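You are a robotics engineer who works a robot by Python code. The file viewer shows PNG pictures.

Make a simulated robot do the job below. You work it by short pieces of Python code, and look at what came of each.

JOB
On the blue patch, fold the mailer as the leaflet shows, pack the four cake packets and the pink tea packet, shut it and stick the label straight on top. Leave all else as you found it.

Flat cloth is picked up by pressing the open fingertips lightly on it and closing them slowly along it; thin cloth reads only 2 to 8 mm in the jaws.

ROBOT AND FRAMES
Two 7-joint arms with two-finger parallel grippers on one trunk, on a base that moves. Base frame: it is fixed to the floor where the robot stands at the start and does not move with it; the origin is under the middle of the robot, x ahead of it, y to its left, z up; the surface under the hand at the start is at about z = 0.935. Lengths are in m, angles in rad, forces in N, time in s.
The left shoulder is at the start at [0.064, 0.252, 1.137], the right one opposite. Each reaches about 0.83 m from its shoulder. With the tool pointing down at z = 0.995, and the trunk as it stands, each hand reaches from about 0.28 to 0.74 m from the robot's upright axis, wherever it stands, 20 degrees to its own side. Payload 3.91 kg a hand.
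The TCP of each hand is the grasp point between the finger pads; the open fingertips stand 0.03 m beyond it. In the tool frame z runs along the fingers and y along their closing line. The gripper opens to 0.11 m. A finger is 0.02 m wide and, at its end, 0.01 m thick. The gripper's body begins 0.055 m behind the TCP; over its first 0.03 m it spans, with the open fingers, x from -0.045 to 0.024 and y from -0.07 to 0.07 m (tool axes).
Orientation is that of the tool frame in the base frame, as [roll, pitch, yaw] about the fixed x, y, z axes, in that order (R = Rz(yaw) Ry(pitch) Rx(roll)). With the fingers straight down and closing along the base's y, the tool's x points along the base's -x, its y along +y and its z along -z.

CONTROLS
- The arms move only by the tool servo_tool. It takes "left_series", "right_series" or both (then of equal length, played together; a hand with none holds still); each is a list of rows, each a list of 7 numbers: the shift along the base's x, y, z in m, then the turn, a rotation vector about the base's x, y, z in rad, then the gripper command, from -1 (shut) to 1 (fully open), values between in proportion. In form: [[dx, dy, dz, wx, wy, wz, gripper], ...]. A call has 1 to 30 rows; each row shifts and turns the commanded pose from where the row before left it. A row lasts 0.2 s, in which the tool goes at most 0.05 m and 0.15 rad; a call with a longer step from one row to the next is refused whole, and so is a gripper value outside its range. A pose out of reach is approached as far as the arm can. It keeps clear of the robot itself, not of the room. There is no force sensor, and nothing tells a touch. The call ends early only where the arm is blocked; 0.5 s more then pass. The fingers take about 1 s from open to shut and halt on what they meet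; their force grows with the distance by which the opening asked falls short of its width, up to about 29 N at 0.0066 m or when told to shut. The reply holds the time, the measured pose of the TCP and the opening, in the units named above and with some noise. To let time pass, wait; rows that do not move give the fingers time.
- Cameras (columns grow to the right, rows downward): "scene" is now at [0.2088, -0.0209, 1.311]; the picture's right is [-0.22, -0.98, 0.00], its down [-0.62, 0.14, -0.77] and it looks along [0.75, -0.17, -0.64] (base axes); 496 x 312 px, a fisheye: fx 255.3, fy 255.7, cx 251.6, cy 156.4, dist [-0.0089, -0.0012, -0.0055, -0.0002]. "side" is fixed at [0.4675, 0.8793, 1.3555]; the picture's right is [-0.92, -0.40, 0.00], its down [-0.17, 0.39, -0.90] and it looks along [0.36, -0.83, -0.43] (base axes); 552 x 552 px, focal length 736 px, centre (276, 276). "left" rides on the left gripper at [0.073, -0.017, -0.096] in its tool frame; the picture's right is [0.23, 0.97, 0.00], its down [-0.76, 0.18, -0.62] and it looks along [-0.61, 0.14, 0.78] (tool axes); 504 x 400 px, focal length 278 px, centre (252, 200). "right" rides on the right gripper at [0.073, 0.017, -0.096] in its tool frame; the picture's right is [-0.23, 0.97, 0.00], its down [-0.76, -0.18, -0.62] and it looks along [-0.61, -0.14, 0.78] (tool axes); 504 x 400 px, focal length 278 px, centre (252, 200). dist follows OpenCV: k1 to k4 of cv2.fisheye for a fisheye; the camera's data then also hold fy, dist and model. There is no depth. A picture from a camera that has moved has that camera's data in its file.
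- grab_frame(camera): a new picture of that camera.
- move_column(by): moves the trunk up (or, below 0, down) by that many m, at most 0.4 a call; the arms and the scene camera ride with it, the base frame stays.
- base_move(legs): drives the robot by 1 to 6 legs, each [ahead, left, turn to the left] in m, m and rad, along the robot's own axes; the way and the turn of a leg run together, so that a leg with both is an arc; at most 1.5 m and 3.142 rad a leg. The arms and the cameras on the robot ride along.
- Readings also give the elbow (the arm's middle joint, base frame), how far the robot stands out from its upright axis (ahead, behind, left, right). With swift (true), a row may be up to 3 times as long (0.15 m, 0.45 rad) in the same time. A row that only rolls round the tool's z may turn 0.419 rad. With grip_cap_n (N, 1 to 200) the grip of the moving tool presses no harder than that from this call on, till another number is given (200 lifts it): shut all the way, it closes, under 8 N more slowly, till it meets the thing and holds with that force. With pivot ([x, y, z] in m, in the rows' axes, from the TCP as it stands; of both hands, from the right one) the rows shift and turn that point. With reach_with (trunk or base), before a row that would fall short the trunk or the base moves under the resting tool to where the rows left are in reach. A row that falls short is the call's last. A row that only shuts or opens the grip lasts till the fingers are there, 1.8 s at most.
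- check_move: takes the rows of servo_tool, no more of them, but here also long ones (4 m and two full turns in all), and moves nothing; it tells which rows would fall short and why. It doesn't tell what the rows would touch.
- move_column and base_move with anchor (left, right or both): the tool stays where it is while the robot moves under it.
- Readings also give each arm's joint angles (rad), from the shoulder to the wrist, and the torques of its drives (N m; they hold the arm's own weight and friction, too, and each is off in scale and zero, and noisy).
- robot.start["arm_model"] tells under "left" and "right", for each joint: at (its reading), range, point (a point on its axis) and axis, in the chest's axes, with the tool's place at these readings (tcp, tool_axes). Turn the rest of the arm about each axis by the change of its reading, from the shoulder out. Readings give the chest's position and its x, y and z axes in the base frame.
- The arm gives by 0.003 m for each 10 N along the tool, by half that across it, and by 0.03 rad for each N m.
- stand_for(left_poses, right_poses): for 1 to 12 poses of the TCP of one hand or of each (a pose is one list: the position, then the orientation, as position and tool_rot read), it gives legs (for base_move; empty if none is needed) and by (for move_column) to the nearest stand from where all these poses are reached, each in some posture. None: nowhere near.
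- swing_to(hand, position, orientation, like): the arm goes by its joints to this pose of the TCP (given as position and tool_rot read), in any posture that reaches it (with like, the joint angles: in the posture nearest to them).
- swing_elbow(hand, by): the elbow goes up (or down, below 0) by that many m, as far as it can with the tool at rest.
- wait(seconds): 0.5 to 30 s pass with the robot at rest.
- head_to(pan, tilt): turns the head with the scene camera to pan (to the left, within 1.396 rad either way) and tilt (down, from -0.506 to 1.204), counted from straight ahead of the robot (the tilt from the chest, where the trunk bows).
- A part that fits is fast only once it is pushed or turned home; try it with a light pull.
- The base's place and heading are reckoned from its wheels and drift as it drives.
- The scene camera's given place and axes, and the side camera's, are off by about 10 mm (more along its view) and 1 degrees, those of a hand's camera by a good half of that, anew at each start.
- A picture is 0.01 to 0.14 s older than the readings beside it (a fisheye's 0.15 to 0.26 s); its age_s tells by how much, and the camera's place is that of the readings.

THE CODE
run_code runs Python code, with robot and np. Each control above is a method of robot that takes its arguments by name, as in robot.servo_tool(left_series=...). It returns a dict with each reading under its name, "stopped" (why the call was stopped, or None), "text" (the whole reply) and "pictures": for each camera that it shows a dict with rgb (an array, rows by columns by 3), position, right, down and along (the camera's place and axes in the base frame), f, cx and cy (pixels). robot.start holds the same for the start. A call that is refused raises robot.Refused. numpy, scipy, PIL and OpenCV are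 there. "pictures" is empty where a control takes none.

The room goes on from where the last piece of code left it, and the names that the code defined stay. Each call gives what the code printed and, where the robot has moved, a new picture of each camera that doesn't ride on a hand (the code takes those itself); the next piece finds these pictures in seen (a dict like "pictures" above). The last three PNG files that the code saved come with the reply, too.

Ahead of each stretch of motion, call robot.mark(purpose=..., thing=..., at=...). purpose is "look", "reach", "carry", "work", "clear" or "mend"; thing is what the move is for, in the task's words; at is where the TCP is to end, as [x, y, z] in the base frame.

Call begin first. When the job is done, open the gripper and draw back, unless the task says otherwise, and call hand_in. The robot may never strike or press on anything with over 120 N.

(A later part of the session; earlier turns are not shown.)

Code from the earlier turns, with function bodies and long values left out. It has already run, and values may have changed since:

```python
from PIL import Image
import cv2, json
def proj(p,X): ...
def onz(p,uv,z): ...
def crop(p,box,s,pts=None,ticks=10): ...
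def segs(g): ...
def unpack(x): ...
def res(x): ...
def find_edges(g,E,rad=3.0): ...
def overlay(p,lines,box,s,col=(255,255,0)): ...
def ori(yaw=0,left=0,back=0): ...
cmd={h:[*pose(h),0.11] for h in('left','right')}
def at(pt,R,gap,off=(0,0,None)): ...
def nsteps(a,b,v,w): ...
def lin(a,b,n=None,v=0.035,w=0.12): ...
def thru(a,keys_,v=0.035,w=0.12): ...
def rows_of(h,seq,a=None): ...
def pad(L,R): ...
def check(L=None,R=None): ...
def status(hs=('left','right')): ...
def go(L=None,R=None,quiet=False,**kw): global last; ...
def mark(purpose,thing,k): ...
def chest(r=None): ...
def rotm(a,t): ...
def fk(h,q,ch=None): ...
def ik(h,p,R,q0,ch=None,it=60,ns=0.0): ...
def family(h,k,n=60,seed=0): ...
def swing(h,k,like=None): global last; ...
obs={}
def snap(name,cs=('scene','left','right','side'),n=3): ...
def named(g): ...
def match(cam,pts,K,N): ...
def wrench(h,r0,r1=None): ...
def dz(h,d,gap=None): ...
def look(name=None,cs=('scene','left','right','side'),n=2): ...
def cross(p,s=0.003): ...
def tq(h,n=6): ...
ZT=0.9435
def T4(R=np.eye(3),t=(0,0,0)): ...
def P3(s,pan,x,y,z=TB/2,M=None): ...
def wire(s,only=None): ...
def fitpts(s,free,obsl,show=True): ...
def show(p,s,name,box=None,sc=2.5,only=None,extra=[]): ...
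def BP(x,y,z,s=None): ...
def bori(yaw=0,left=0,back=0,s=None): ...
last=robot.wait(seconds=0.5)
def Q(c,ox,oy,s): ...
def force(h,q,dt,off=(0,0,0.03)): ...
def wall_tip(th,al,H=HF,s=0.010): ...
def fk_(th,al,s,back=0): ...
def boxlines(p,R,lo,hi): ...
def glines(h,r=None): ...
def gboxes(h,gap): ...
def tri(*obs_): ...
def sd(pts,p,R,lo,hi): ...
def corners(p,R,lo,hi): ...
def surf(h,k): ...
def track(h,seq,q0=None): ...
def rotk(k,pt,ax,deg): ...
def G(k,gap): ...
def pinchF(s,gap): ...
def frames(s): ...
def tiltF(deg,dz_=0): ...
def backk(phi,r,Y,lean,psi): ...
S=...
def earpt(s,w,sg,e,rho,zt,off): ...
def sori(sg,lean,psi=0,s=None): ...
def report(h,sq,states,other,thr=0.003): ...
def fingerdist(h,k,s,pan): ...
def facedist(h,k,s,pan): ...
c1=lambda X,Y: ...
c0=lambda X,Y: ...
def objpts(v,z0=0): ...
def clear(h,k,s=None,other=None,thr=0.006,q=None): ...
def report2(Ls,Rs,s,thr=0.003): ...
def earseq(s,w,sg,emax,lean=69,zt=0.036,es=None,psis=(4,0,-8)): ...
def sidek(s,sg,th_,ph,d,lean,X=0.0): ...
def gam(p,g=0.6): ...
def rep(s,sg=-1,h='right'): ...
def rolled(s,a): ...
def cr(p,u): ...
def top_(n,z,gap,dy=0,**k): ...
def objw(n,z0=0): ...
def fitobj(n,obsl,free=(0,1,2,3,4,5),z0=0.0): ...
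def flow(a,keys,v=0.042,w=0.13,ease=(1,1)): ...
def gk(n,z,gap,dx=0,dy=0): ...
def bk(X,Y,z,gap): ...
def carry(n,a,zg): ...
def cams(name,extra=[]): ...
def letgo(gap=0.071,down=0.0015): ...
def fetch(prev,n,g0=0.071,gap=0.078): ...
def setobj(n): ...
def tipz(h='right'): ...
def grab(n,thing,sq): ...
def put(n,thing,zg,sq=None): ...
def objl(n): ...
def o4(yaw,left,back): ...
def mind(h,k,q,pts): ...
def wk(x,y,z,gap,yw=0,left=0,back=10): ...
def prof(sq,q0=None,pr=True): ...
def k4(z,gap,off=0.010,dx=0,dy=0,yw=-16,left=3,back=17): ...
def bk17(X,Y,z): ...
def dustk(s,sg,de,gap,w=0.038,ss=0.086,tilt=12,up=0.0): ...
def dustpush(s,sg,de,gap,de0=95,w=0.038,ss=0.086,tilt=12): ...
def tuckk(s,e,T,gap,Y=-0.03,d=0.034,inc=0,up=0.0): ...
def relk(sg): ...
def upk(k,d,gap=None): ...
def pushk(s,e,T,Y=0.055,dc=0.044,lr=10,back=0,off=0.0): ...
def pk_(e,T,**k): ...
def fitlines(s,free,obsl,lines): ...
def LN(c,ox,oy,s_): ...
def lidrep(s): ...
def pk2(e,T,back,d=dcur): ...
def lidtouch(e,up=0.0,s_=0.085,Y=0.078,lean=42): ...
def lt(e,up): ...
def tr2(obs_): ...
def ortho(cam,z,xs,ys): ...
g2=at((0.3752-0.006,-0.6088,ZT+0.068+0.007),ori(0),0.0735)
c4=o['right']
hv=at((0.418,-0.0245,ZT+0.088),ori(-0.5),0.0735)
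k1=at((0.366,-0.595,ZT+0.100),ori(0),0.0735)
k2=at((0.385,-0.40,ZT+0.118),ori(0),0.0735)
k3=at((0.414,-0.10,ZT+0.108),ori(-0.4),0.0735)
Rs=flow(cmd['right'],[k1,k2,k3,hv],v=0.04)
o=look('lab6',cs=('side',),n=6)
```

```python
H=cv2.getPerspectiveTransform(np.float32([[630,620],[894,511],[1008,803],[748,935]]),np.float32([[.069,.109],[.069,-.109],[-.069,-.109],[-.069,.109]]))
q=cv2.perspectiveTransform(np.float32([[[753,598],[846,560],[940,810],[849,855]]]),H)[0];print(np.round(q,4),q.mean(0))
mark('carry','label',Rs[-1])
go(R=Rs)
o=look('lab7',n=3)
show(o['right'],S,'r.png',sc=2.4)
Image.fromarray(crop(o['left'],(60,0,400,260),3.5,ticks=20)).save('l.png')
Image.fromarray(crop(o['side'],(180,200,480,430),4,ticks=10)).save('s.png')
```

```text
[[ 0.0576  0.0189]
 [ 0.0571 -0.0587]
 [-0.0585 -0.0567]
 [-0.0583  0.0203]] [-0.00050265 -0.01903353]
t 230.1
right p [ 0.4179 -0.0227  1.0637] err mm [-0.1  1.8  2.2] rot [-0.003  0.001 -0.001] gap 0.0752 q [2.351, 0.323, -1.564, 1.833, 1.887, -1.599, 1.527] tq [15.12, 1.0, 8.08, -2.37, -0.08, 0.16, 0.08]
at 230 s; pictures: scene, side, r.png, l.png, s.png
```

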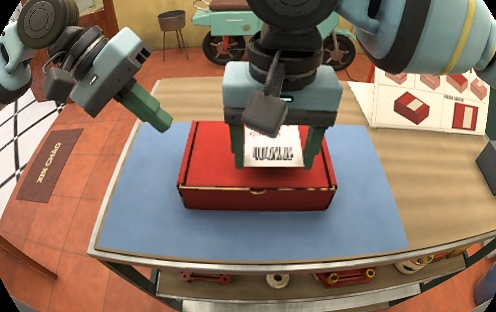

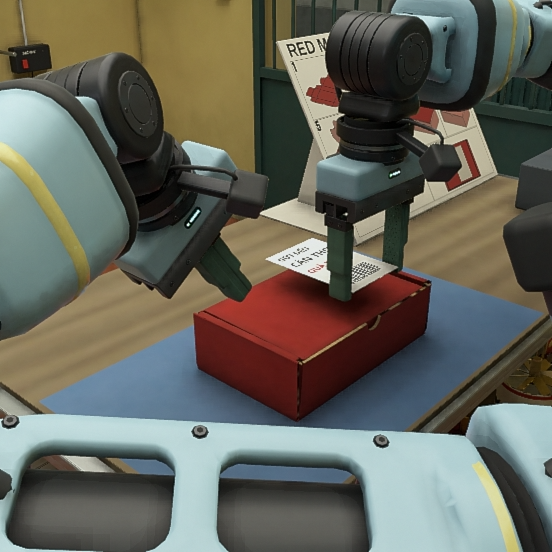

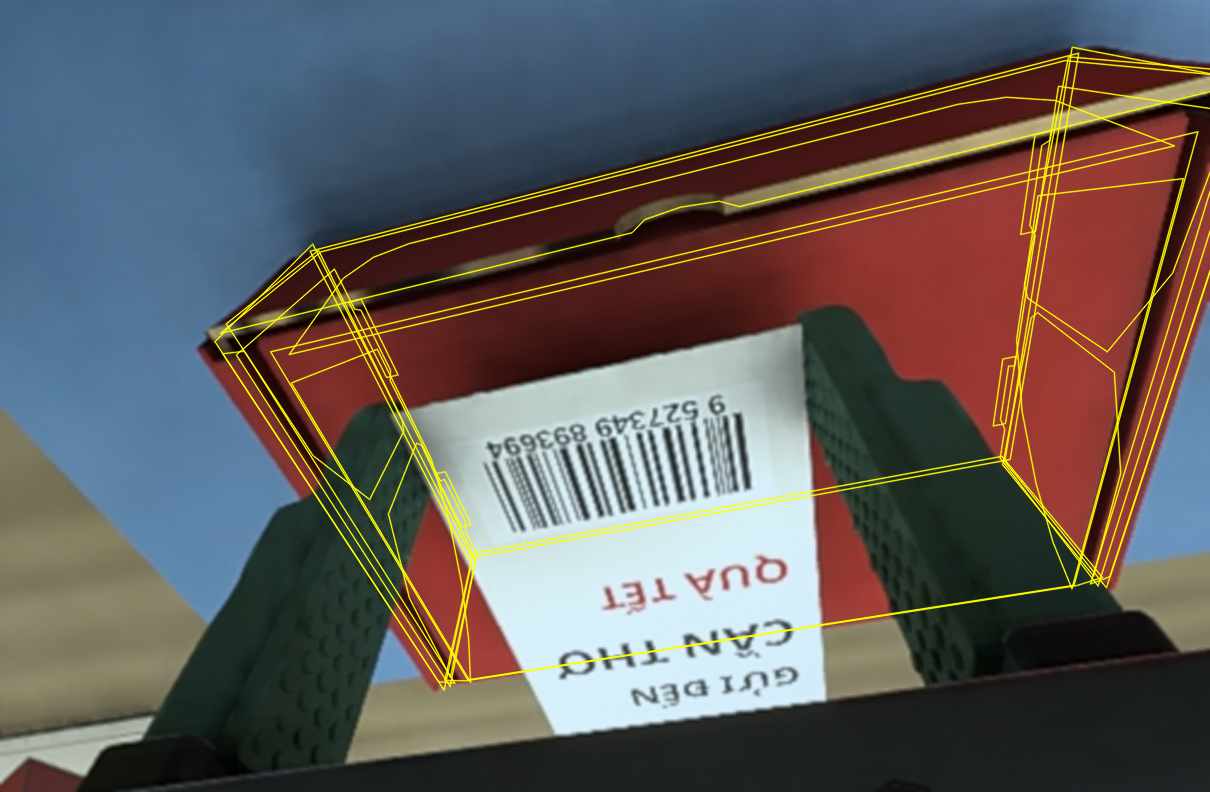

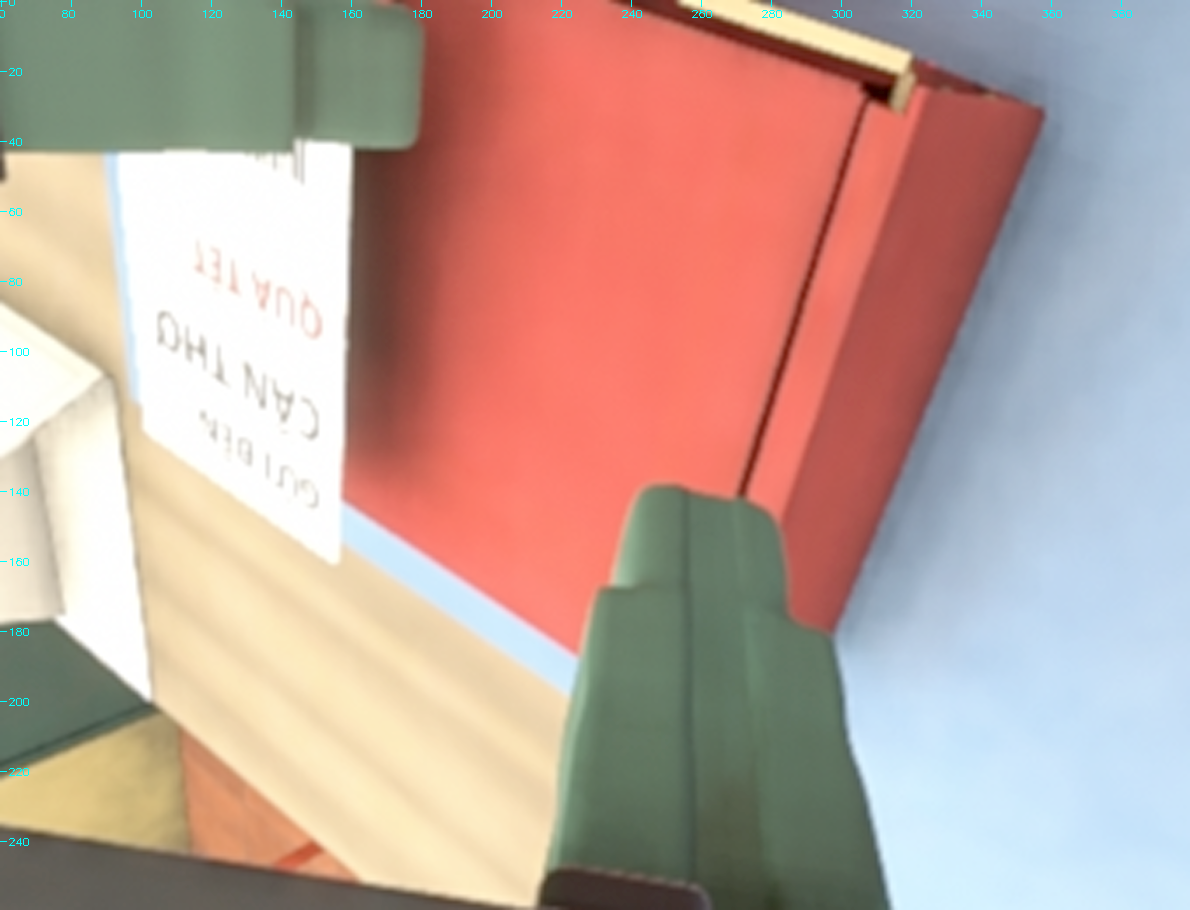

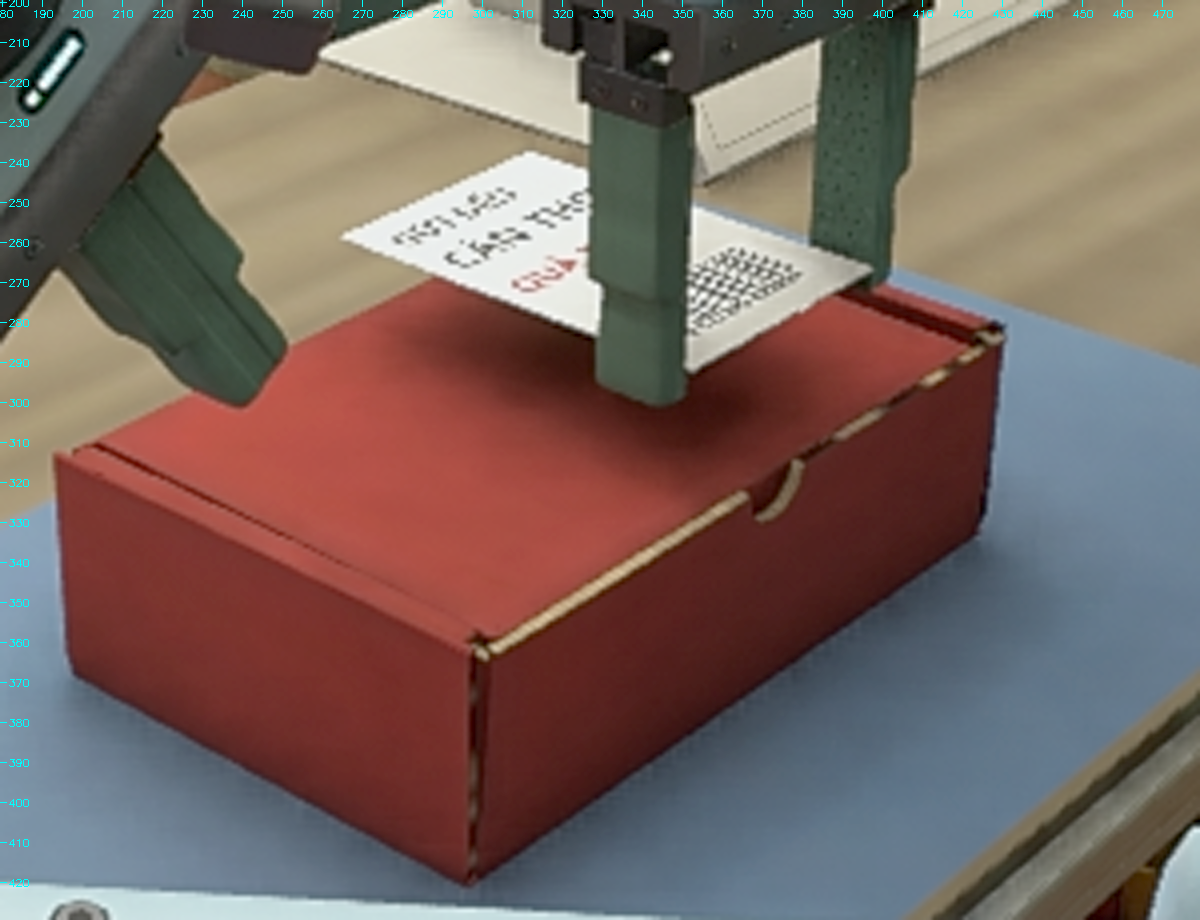

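```python
def orthoc(cam,z,x0,x1,y0,y1,r=0.00025):
    xs=np.arange(x1,x0,-r);ys=np.arange(y1,y0,-r);X,Y=np.meshgrid(xs,ys,indexing='ij');P=np.stack([X.ravel(),Y.ravel(),np.full(X.size,z)],1);u=proj(cam,P)
    im=cv2.remap(np.ascontiguousarray(cam['rgb']).astype(np.uint8),u[:,0].reshape(X.shape).astype(np.float32),u[:,1].reshape(X.shape).astype(np.float32),cv2.INTER_CUBIC)
    im=(255*(im/255.)**0.7).astype(np.uint8)
    for x in np.arange(np.ceil(x0*100)/100,x1,0.01):
        i=int(round((x1-x)/r));cv2.line(im,(0,i),(10,i),(0,255,255),1);cv2.putText(im,'%.2f'%x,(12,i+4),0,0.4,(0,255,255),1)
    for y in np.arange(np.ceil(y0*50)/50,y1,0.02):
        j=int(round((y1-y)/r));cv2.line(im,(j,0),(j,10),(0,255,255),1);cv2.putText(im,'%.2f'%y,(j-15,22),0,0.4,(0,255,255),1)
    return im
o=obs['lab7']
Image.fromarray(orthoc(o['right'],ZT+0.0665,0.38,0.55,-0.13,0.13)).save('r.png')
Image.fromarray(orthoc(o['side'],ZT+0.0665,0.38,0.55,-0.13,0.13)).save('s.png')
Image.fromarray(orthoc(obs['lab5']['scene'],ZT+0.0665,0.38,0.55,-0.13,0.13)).save('c.png')
sd=o['side'];tz=tipz('right');print(tz-[0,0,ZT])
for z in (0.003,0.005,0.007):
    print(z,[np.round(onz(sd,u,tz[2]+z)[:2],4).tolist() for u in ((264.3,258.3),(312,236.6),(397.6,266.3))],[np.round(onz(o['right'],u,tz[2]+z)[:2],4).tolist() for u in ((162,171.5),(333.7,134.3))],[np.round(onz(o['left'],u,tz[2]+z)[:2],4).tolist() for u in ((156.4,160.5),(100.3,122.5))])
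print('tri far-left',tri((sd,(264.3,258.3)),(o['left'],(156.4,160.5)))-[0,0,ZT],'far-right',tri((sd,(312,236.6)),(o['left'],(100.3,122.5)))-[0,0,ZT],'near right',tri((sd,(397.6,266.3)),(o['right'],(162,171.5)))-[0,0,ZT])
```

```text
[ 0.4178963  -0.02275594  0.09020012]
0.003 [[0.5276, 0.0101], [0.5281, -0.069], [0.4121, -0.0672]] [[0.4085, -0.0648], [0.4092, 0.0142]] [[0.525, 0.008], [0.5264, -0.0742]]
0.005 [[0.5246, 0.0133], [0.5251, -0.0653], [0.4098, -0.0635]] [[0.4074, -0.0637], [0.4082, 0.0138]] [[0.523, 0.0104], [0.5244, -0.0706]]
0.007 [[0.5216, 0.0165], [0.522, -0.0616], [0.4075, -0.0598]] [[0.4064, -0.0627], [0.4071, 0.0134]] [[0.521, 0.0129], [0.5224, -0.067]]
tri far-left [0.52072042 0.0153204  0.09774525] far-right [ 0.51629762 -0.05529711  0.10210578] near right [ 0.40848372 -0.06340395  0.09523791]
at 230 s; pictures: r.png, s.png, c.png
```

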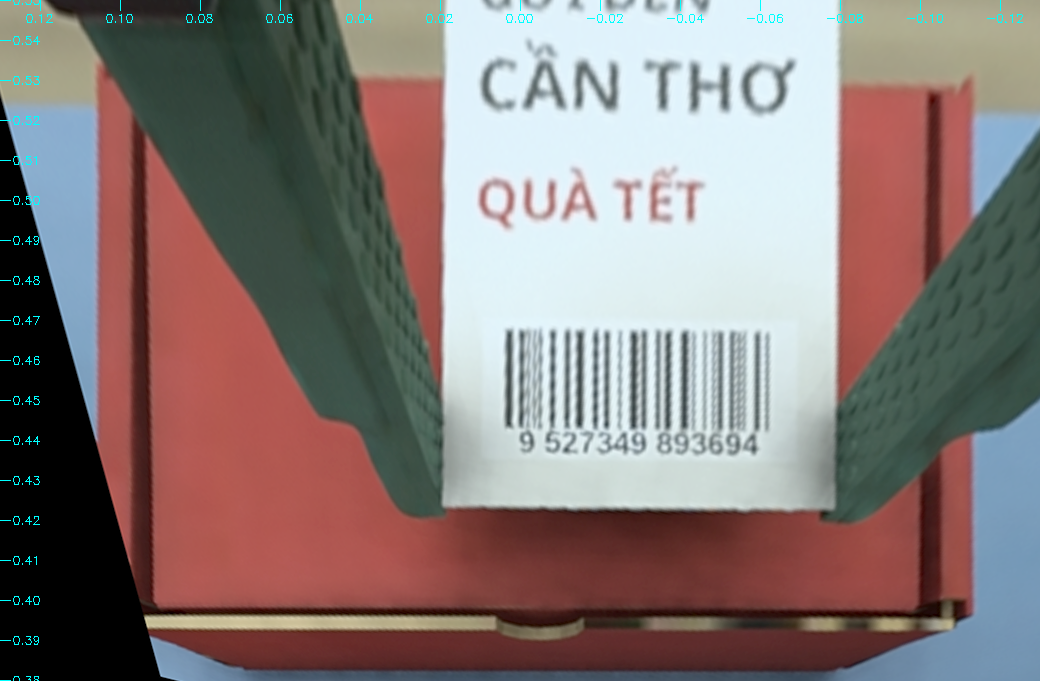

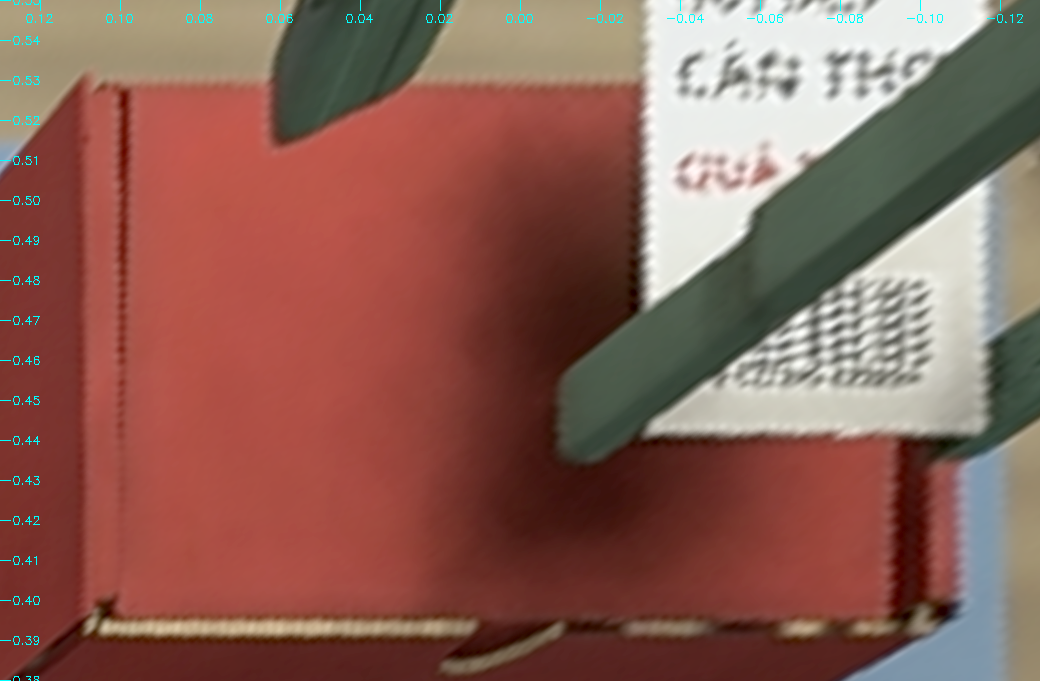

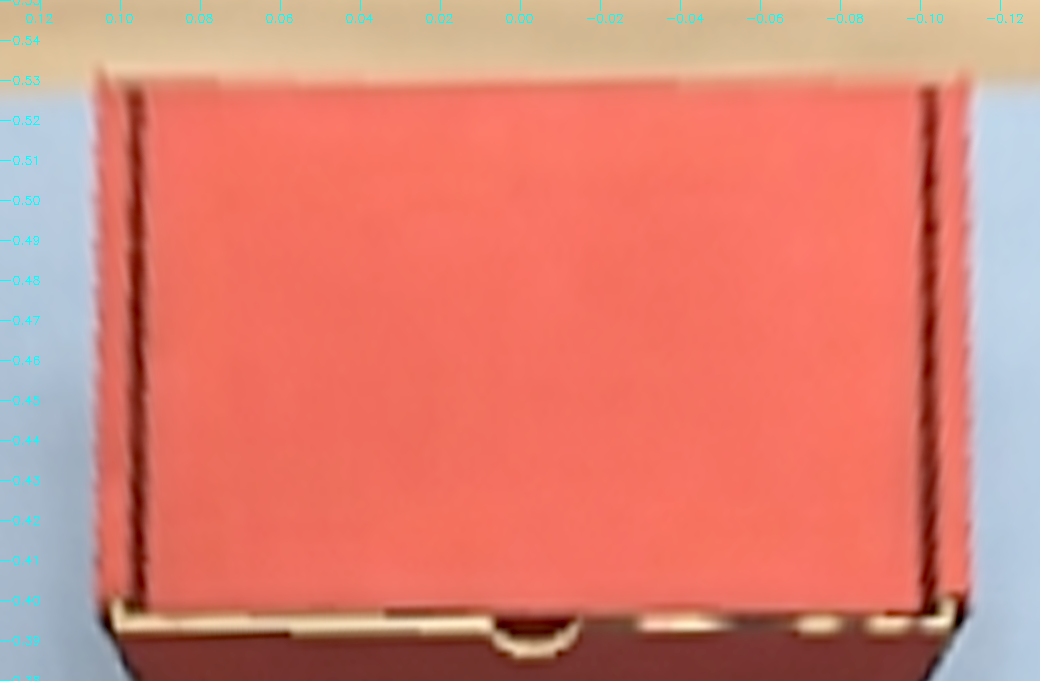

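```python
pl=at((0.4168,-0.0232,ZT+0.0655),ori(-0.3),0.0735)
mark('carry','label',pl)
m=at((0.417,-0.0235,ZT+0.070),ori(-0.33),0.0735)
go(R=thru(cmd['right'],[m+[2],pl+[1]]))
o=look('lab8',n=3)
print(tipz('right')-[0,0,ZT])
Image.fromarray(orthoc(o['right'],ZT+0.0665,0.38,0.55,-0.13,0.13)).save('r.png')
Image.fromarray(crop(o['left'],(100,0,340,200),5,ticks=20)).save('l.png')
Image.fromarray(crop(o['side'],(250,230,440,370),6,ticks=10)).save('s.png')
```

```text
t 231.1
right p [ 0.4164 -0.0226  1.0401] err mm [-0.4  0.6  1.1] rot [-0.003  0.001 -0.005] gap 0.0752 q [2.346, 0.323, -1.602, 1.859, 1.864, -1.553, 1.539] tq [14.96, 0.68, 7.59, -2.42, -0.06, 0.17, 0.01]
[ 0.41637671 -0.02265185  0.06660012]
at 231 s; pictures: scene, side, r.png, l.png, s.png
```

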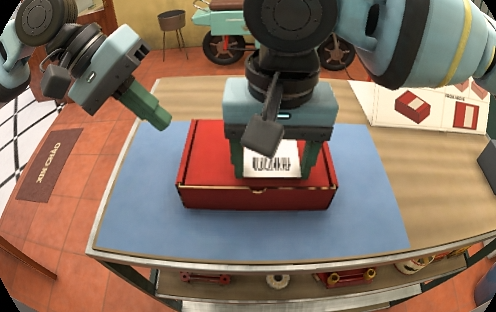

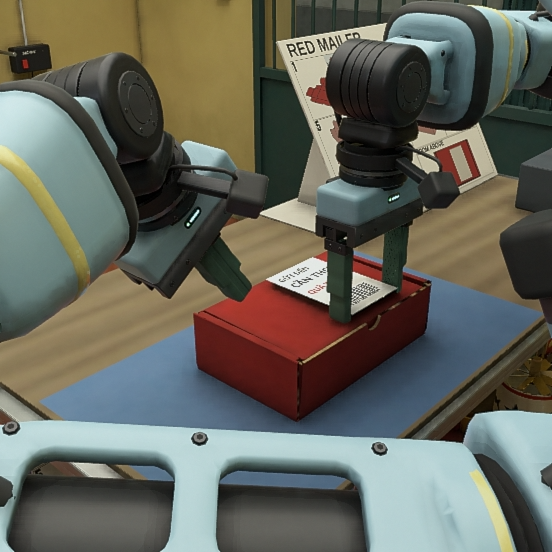

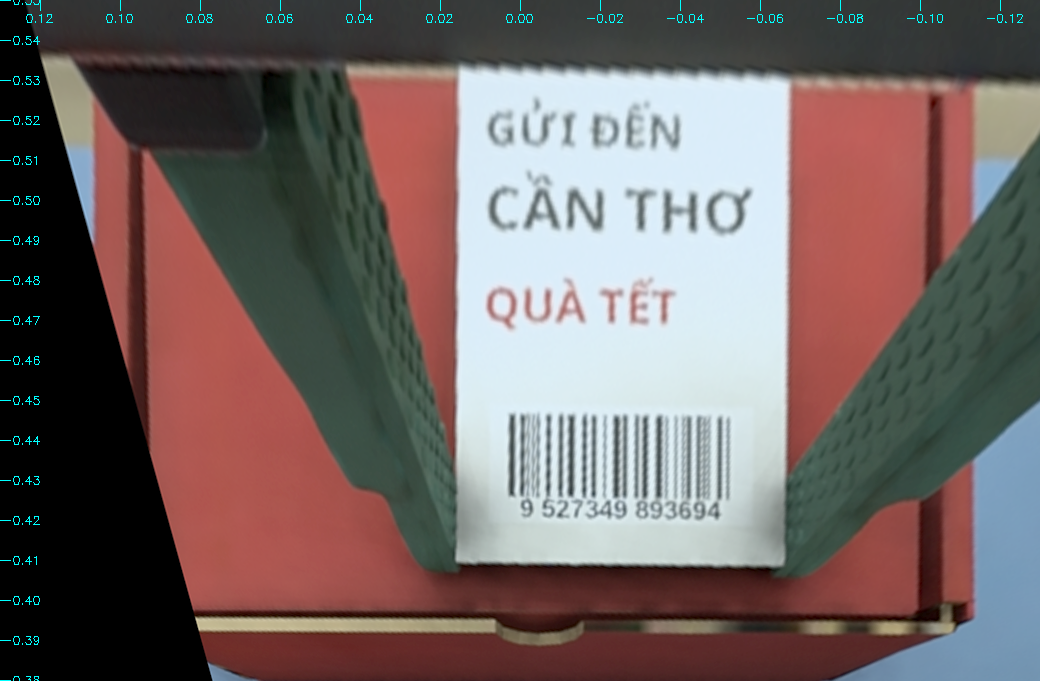

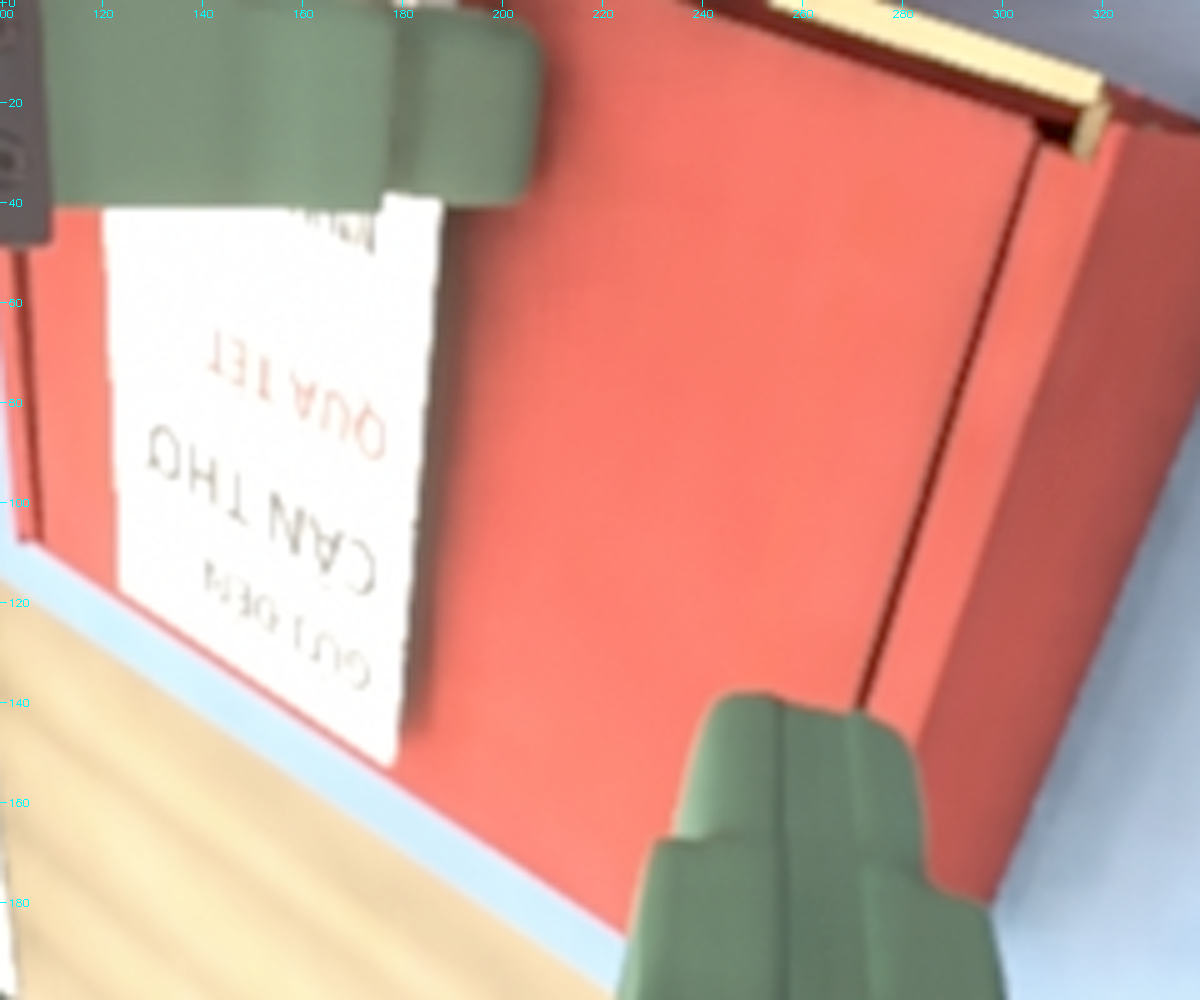

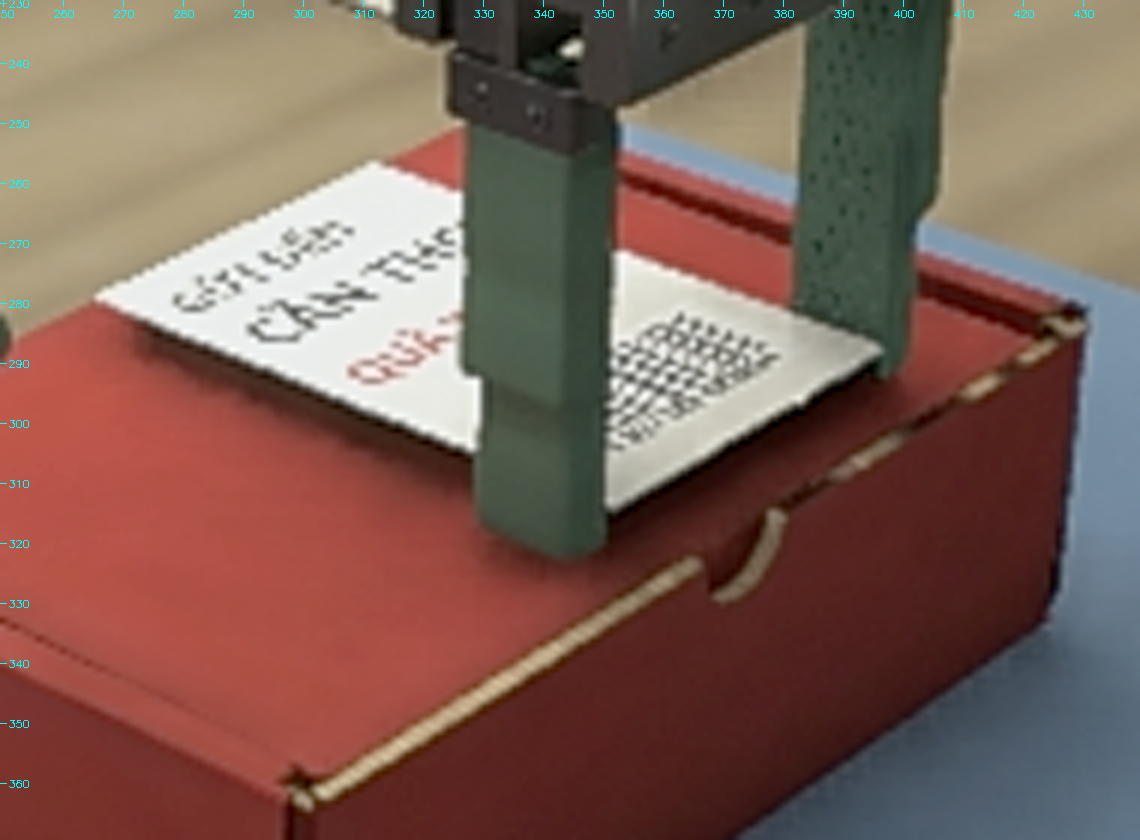

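```python
r1=at((0.4168,-0.0232,ZT+0.0648),ori(-0.15),0.0735)
r2=G(r1,0.080);r3=G(r1,0.088);r4=at((0.420,-0.0232,ZT+0.078),ori(-0.15),0.088)
mark('carry','label',r1)
go(R=[r1,r2,r3],quiet=True)
mark('clear','label',r4)
go(R=[r4])
o=look('lab9',n=3)
print(tipz('right')-[0,0,ZT])
Image.fromarray(orthoc(o['right'],ZT+0.0665,0.38,0.55,-0.13,0.13)).save('r.png')
Image.fromarray(crop(o['left'],(100,0,340,200),5,ticks=20)).save('l.png')
Image.fromarray(crop(o['side'],(250,230,440,370),6,ticks=10)).save('s.png')
```

```text
t 232.4
right p [ 0.4179 -0.022   1.0527] err mm [-2.1  1.2  1.2] rot [-0.002  0.001 -0.   ] gap 0.0885 q [2.36, 0.321, -1.583, 1.841, 1.883, -1.578, 1.52] tq [15.35, 0.66, 7.96, -2.73, 0.07, 0.05, 0.07]
[ 0.41785459 -0.02199938  0.07920005]
at 232 s; pictures: scene, side, r.png, l.png, s.png
```

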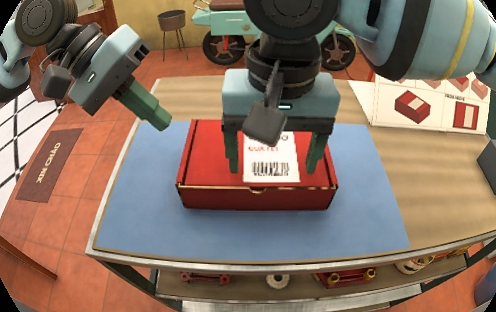

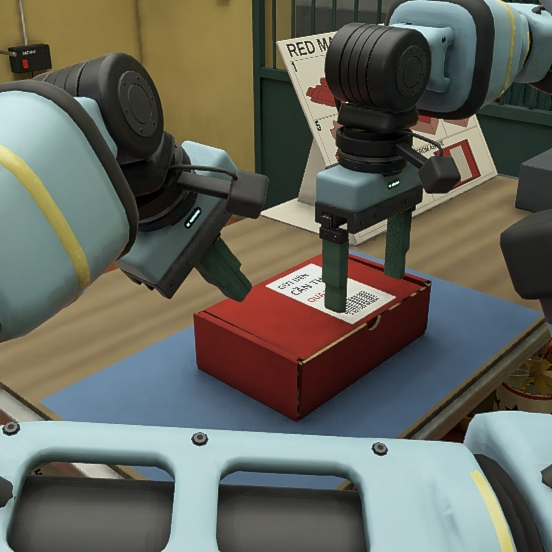

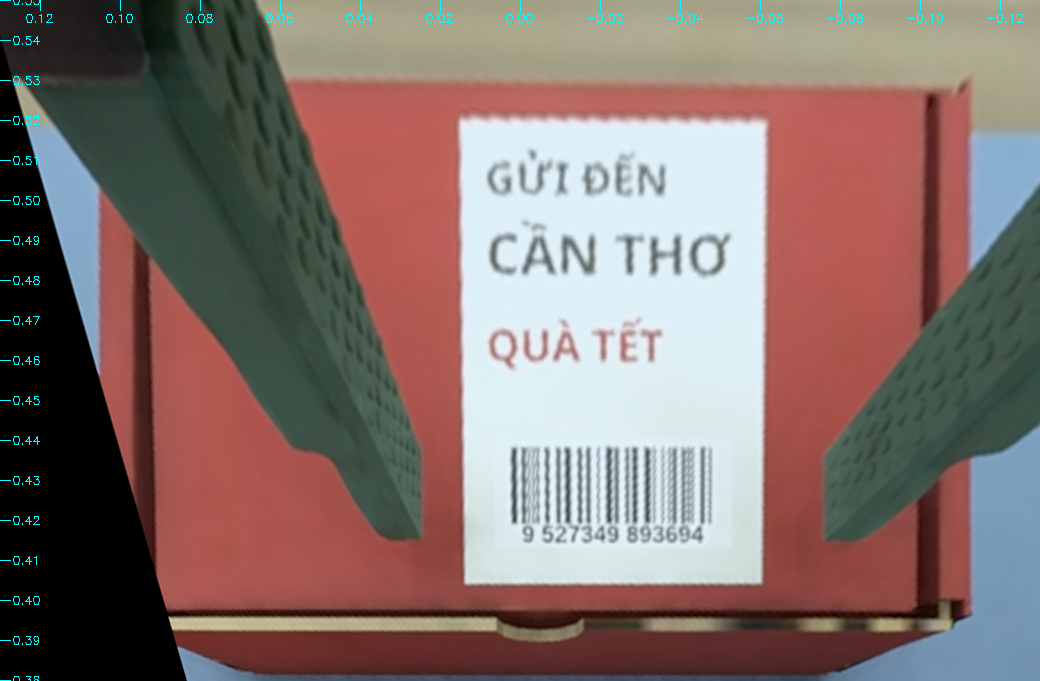

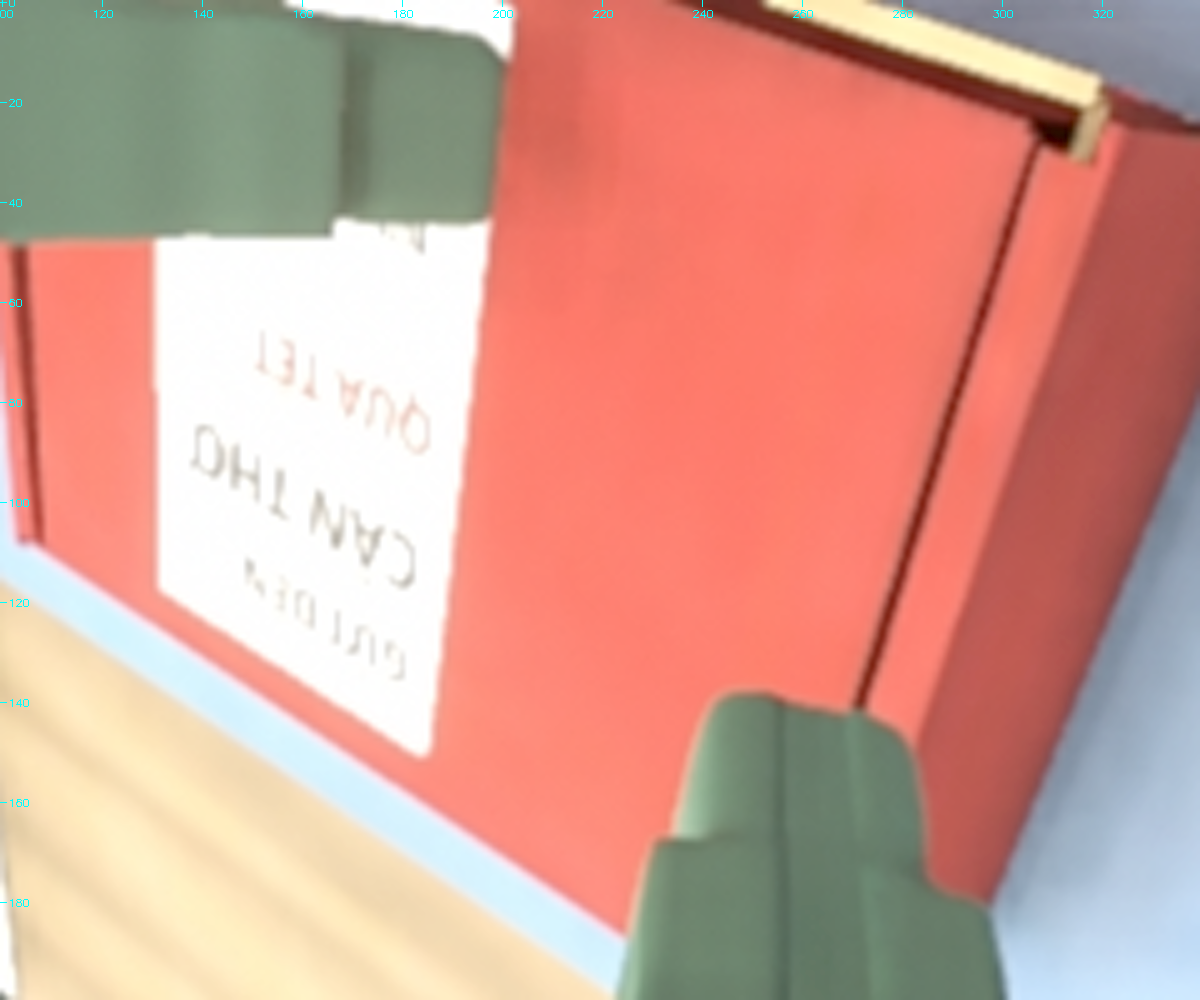

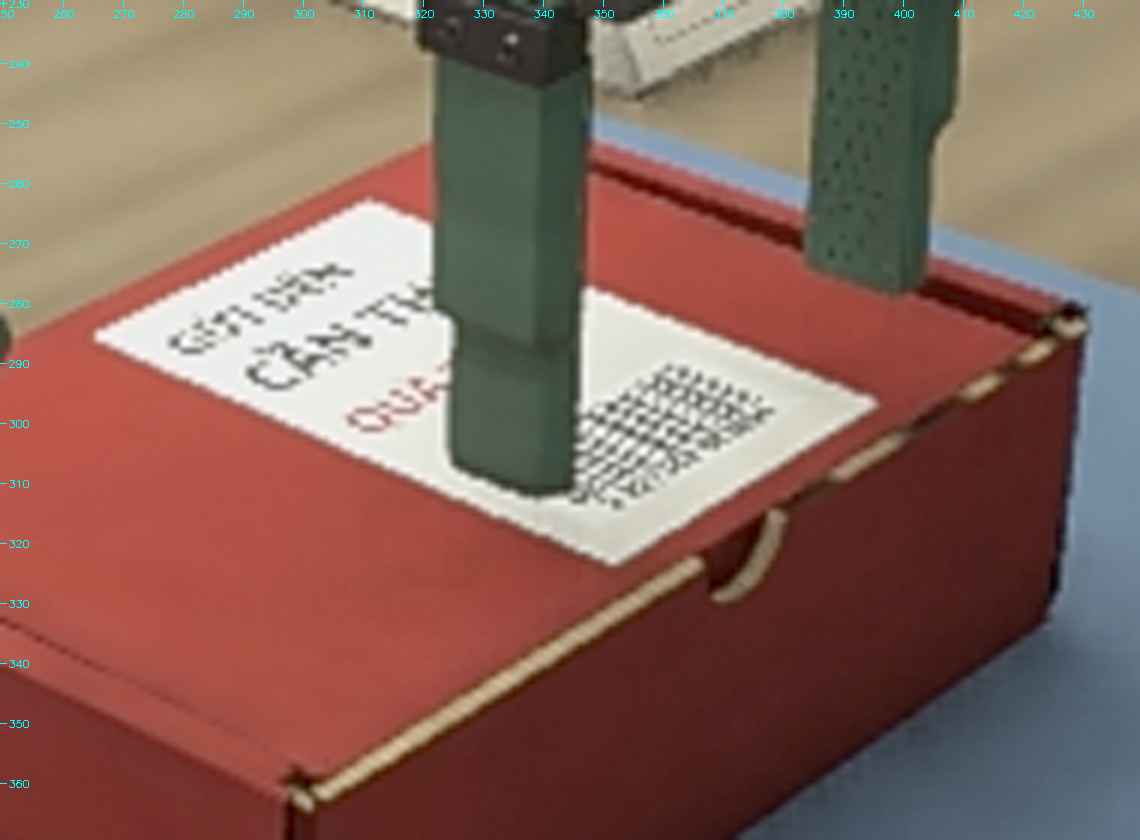

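```python
yl=-0.0228
def pk(x,z,g=0.034): return at((x,yl,ZT+z),ori(-0.15),g)
mark('work','label',pk(0.497,0.0615))
sq=thru(cmd['right'],[pk(0.450,0.080,0.065)+[1],pk(0.485,0.078,0.045)+[1],pk(0.497,0.073)+[1],pk(0.497,0.067)+[1],pk(0.497,0.0615)+[2]])
go(R=sq)
o=look('lab10',n=3)
print(tipz('right')-[0,0,ZT])
Image.fromarray(orthoc(o['side'],ZT+0.0665,0.38,0.55,-0.13,0.13)).save('r.png')
Image.fromarray(crop(o['left'],(100,0,340,200),5,ticks=20)).save('l.png')
Image.fromarray(crop(o['side'],(250,230,440,370),6,ticks=10)).save('s.png')
```

```text
t 233.8
right p [ 0.4954 -0.0228  1.0385] err mm [-1.6 -0.   3.5] rot [ 0.005 -0.     0.002] gap 0.0342 q [2.288, 0.265, -1.618, 1.557, 1.812, -1.592, 1.29] tq [13.17, 1.17, 5.3, -1.34, -0.03, -0.15, 0.01]
[ 0.49541327 -0.02266278  0.06500032]
at 234 s; pictures: scene, side, r.png, l.png, s.png
```

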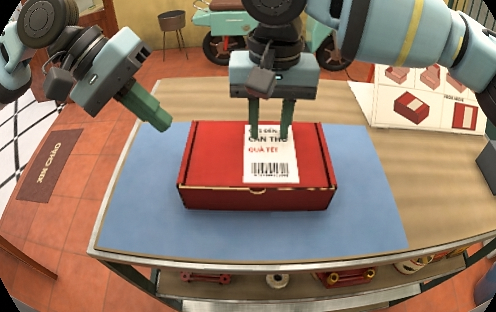

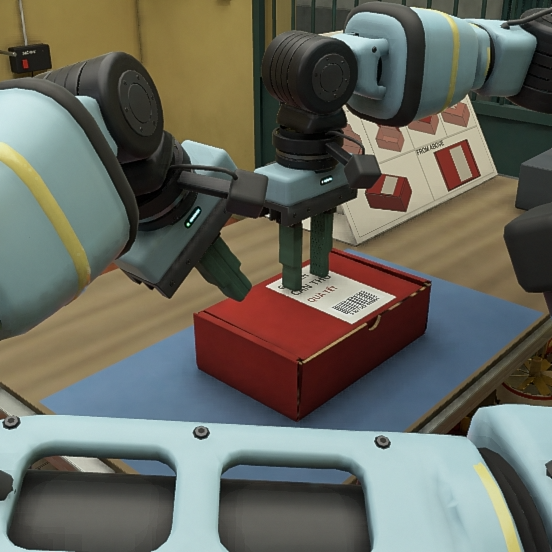

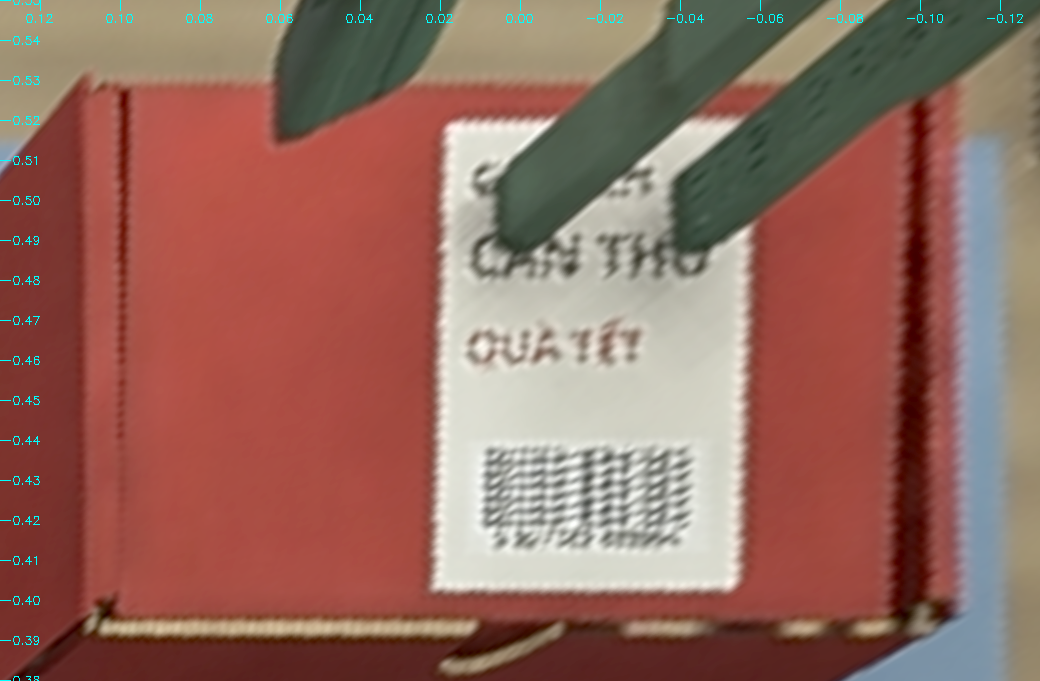

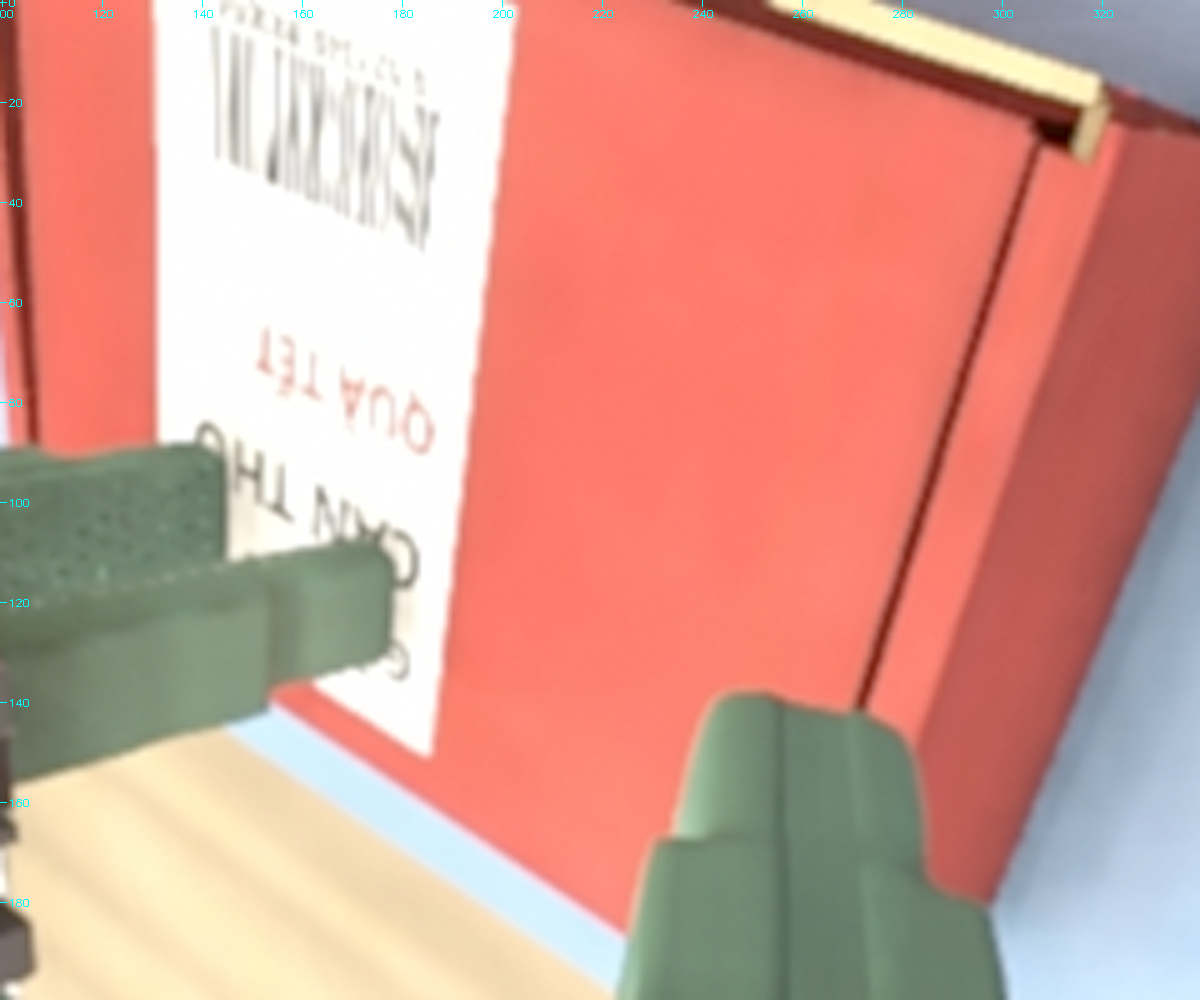

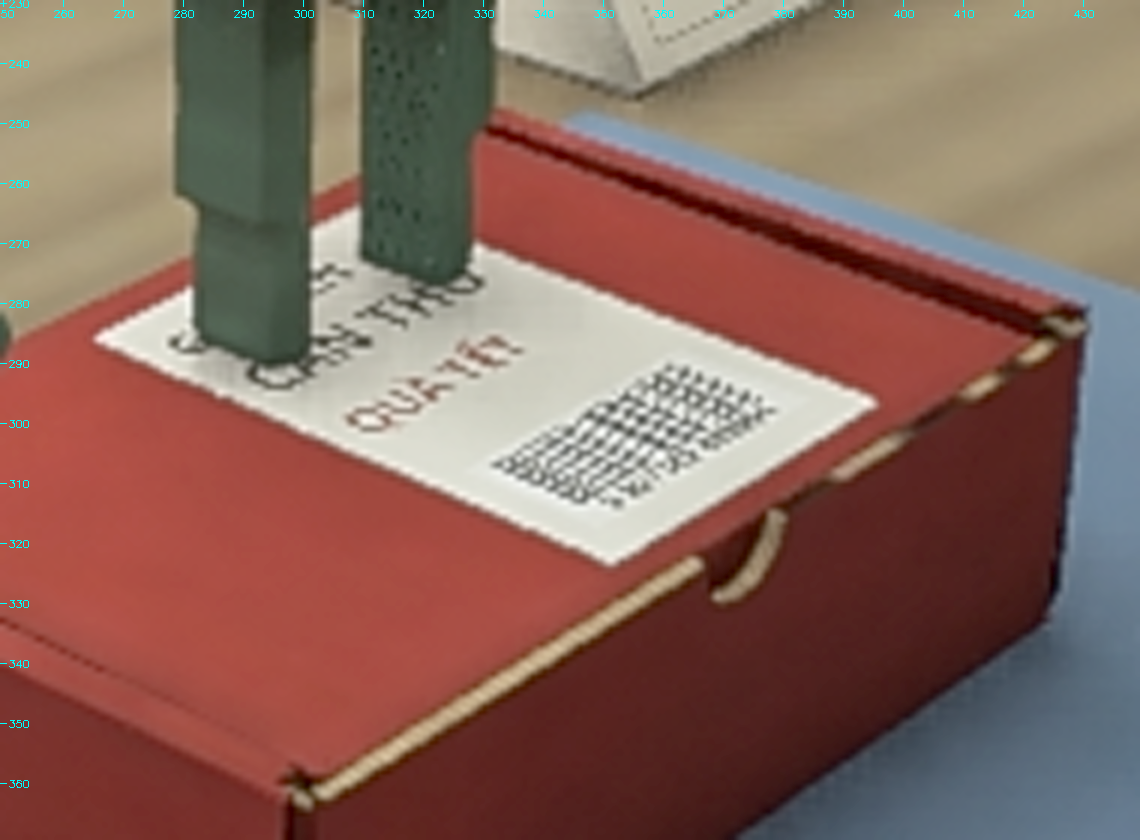

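```python
mark('work','label',pk(0.462,0.0585))
sq=[pk(0.497,0.059),pk(0.497,0.059),pk(0.496,0.069),pk(0.478,0.072),pk(0.462,0.069),pk(0.462,0.063),pk(0.462,0.0585),pk(0.462,0.0585)]
go(R=sq)
o=look('lab11',n=3)
print(tipz('right')-[0,0,ZT])
Image.fromarray(crop(o['left'],(100,0,340,200),5,ticks=20)).save('l.png')
Image.fromarray(crop(o['side'],(250,230,440,370),6,ticks=10)).save('s.png')
```

```text
t 235.5
right p [ 0.4614 -0.0217  1.038 ] err mm [-0.6  1.1  6. ] rot [ 0.003 -0.005  0.002] gap 0.0342 q [2.297, 0.298, -1.616, 1.702, 1.817, -1.566, 1.4] tq [12.02, 0.41, 4.0, -1.27, 0.24, -0.18, 0.09]
[ 0.46157978 -0.02157965  0.06450048]
at 236 s; pictures: scene, side, l.png, s.png
```

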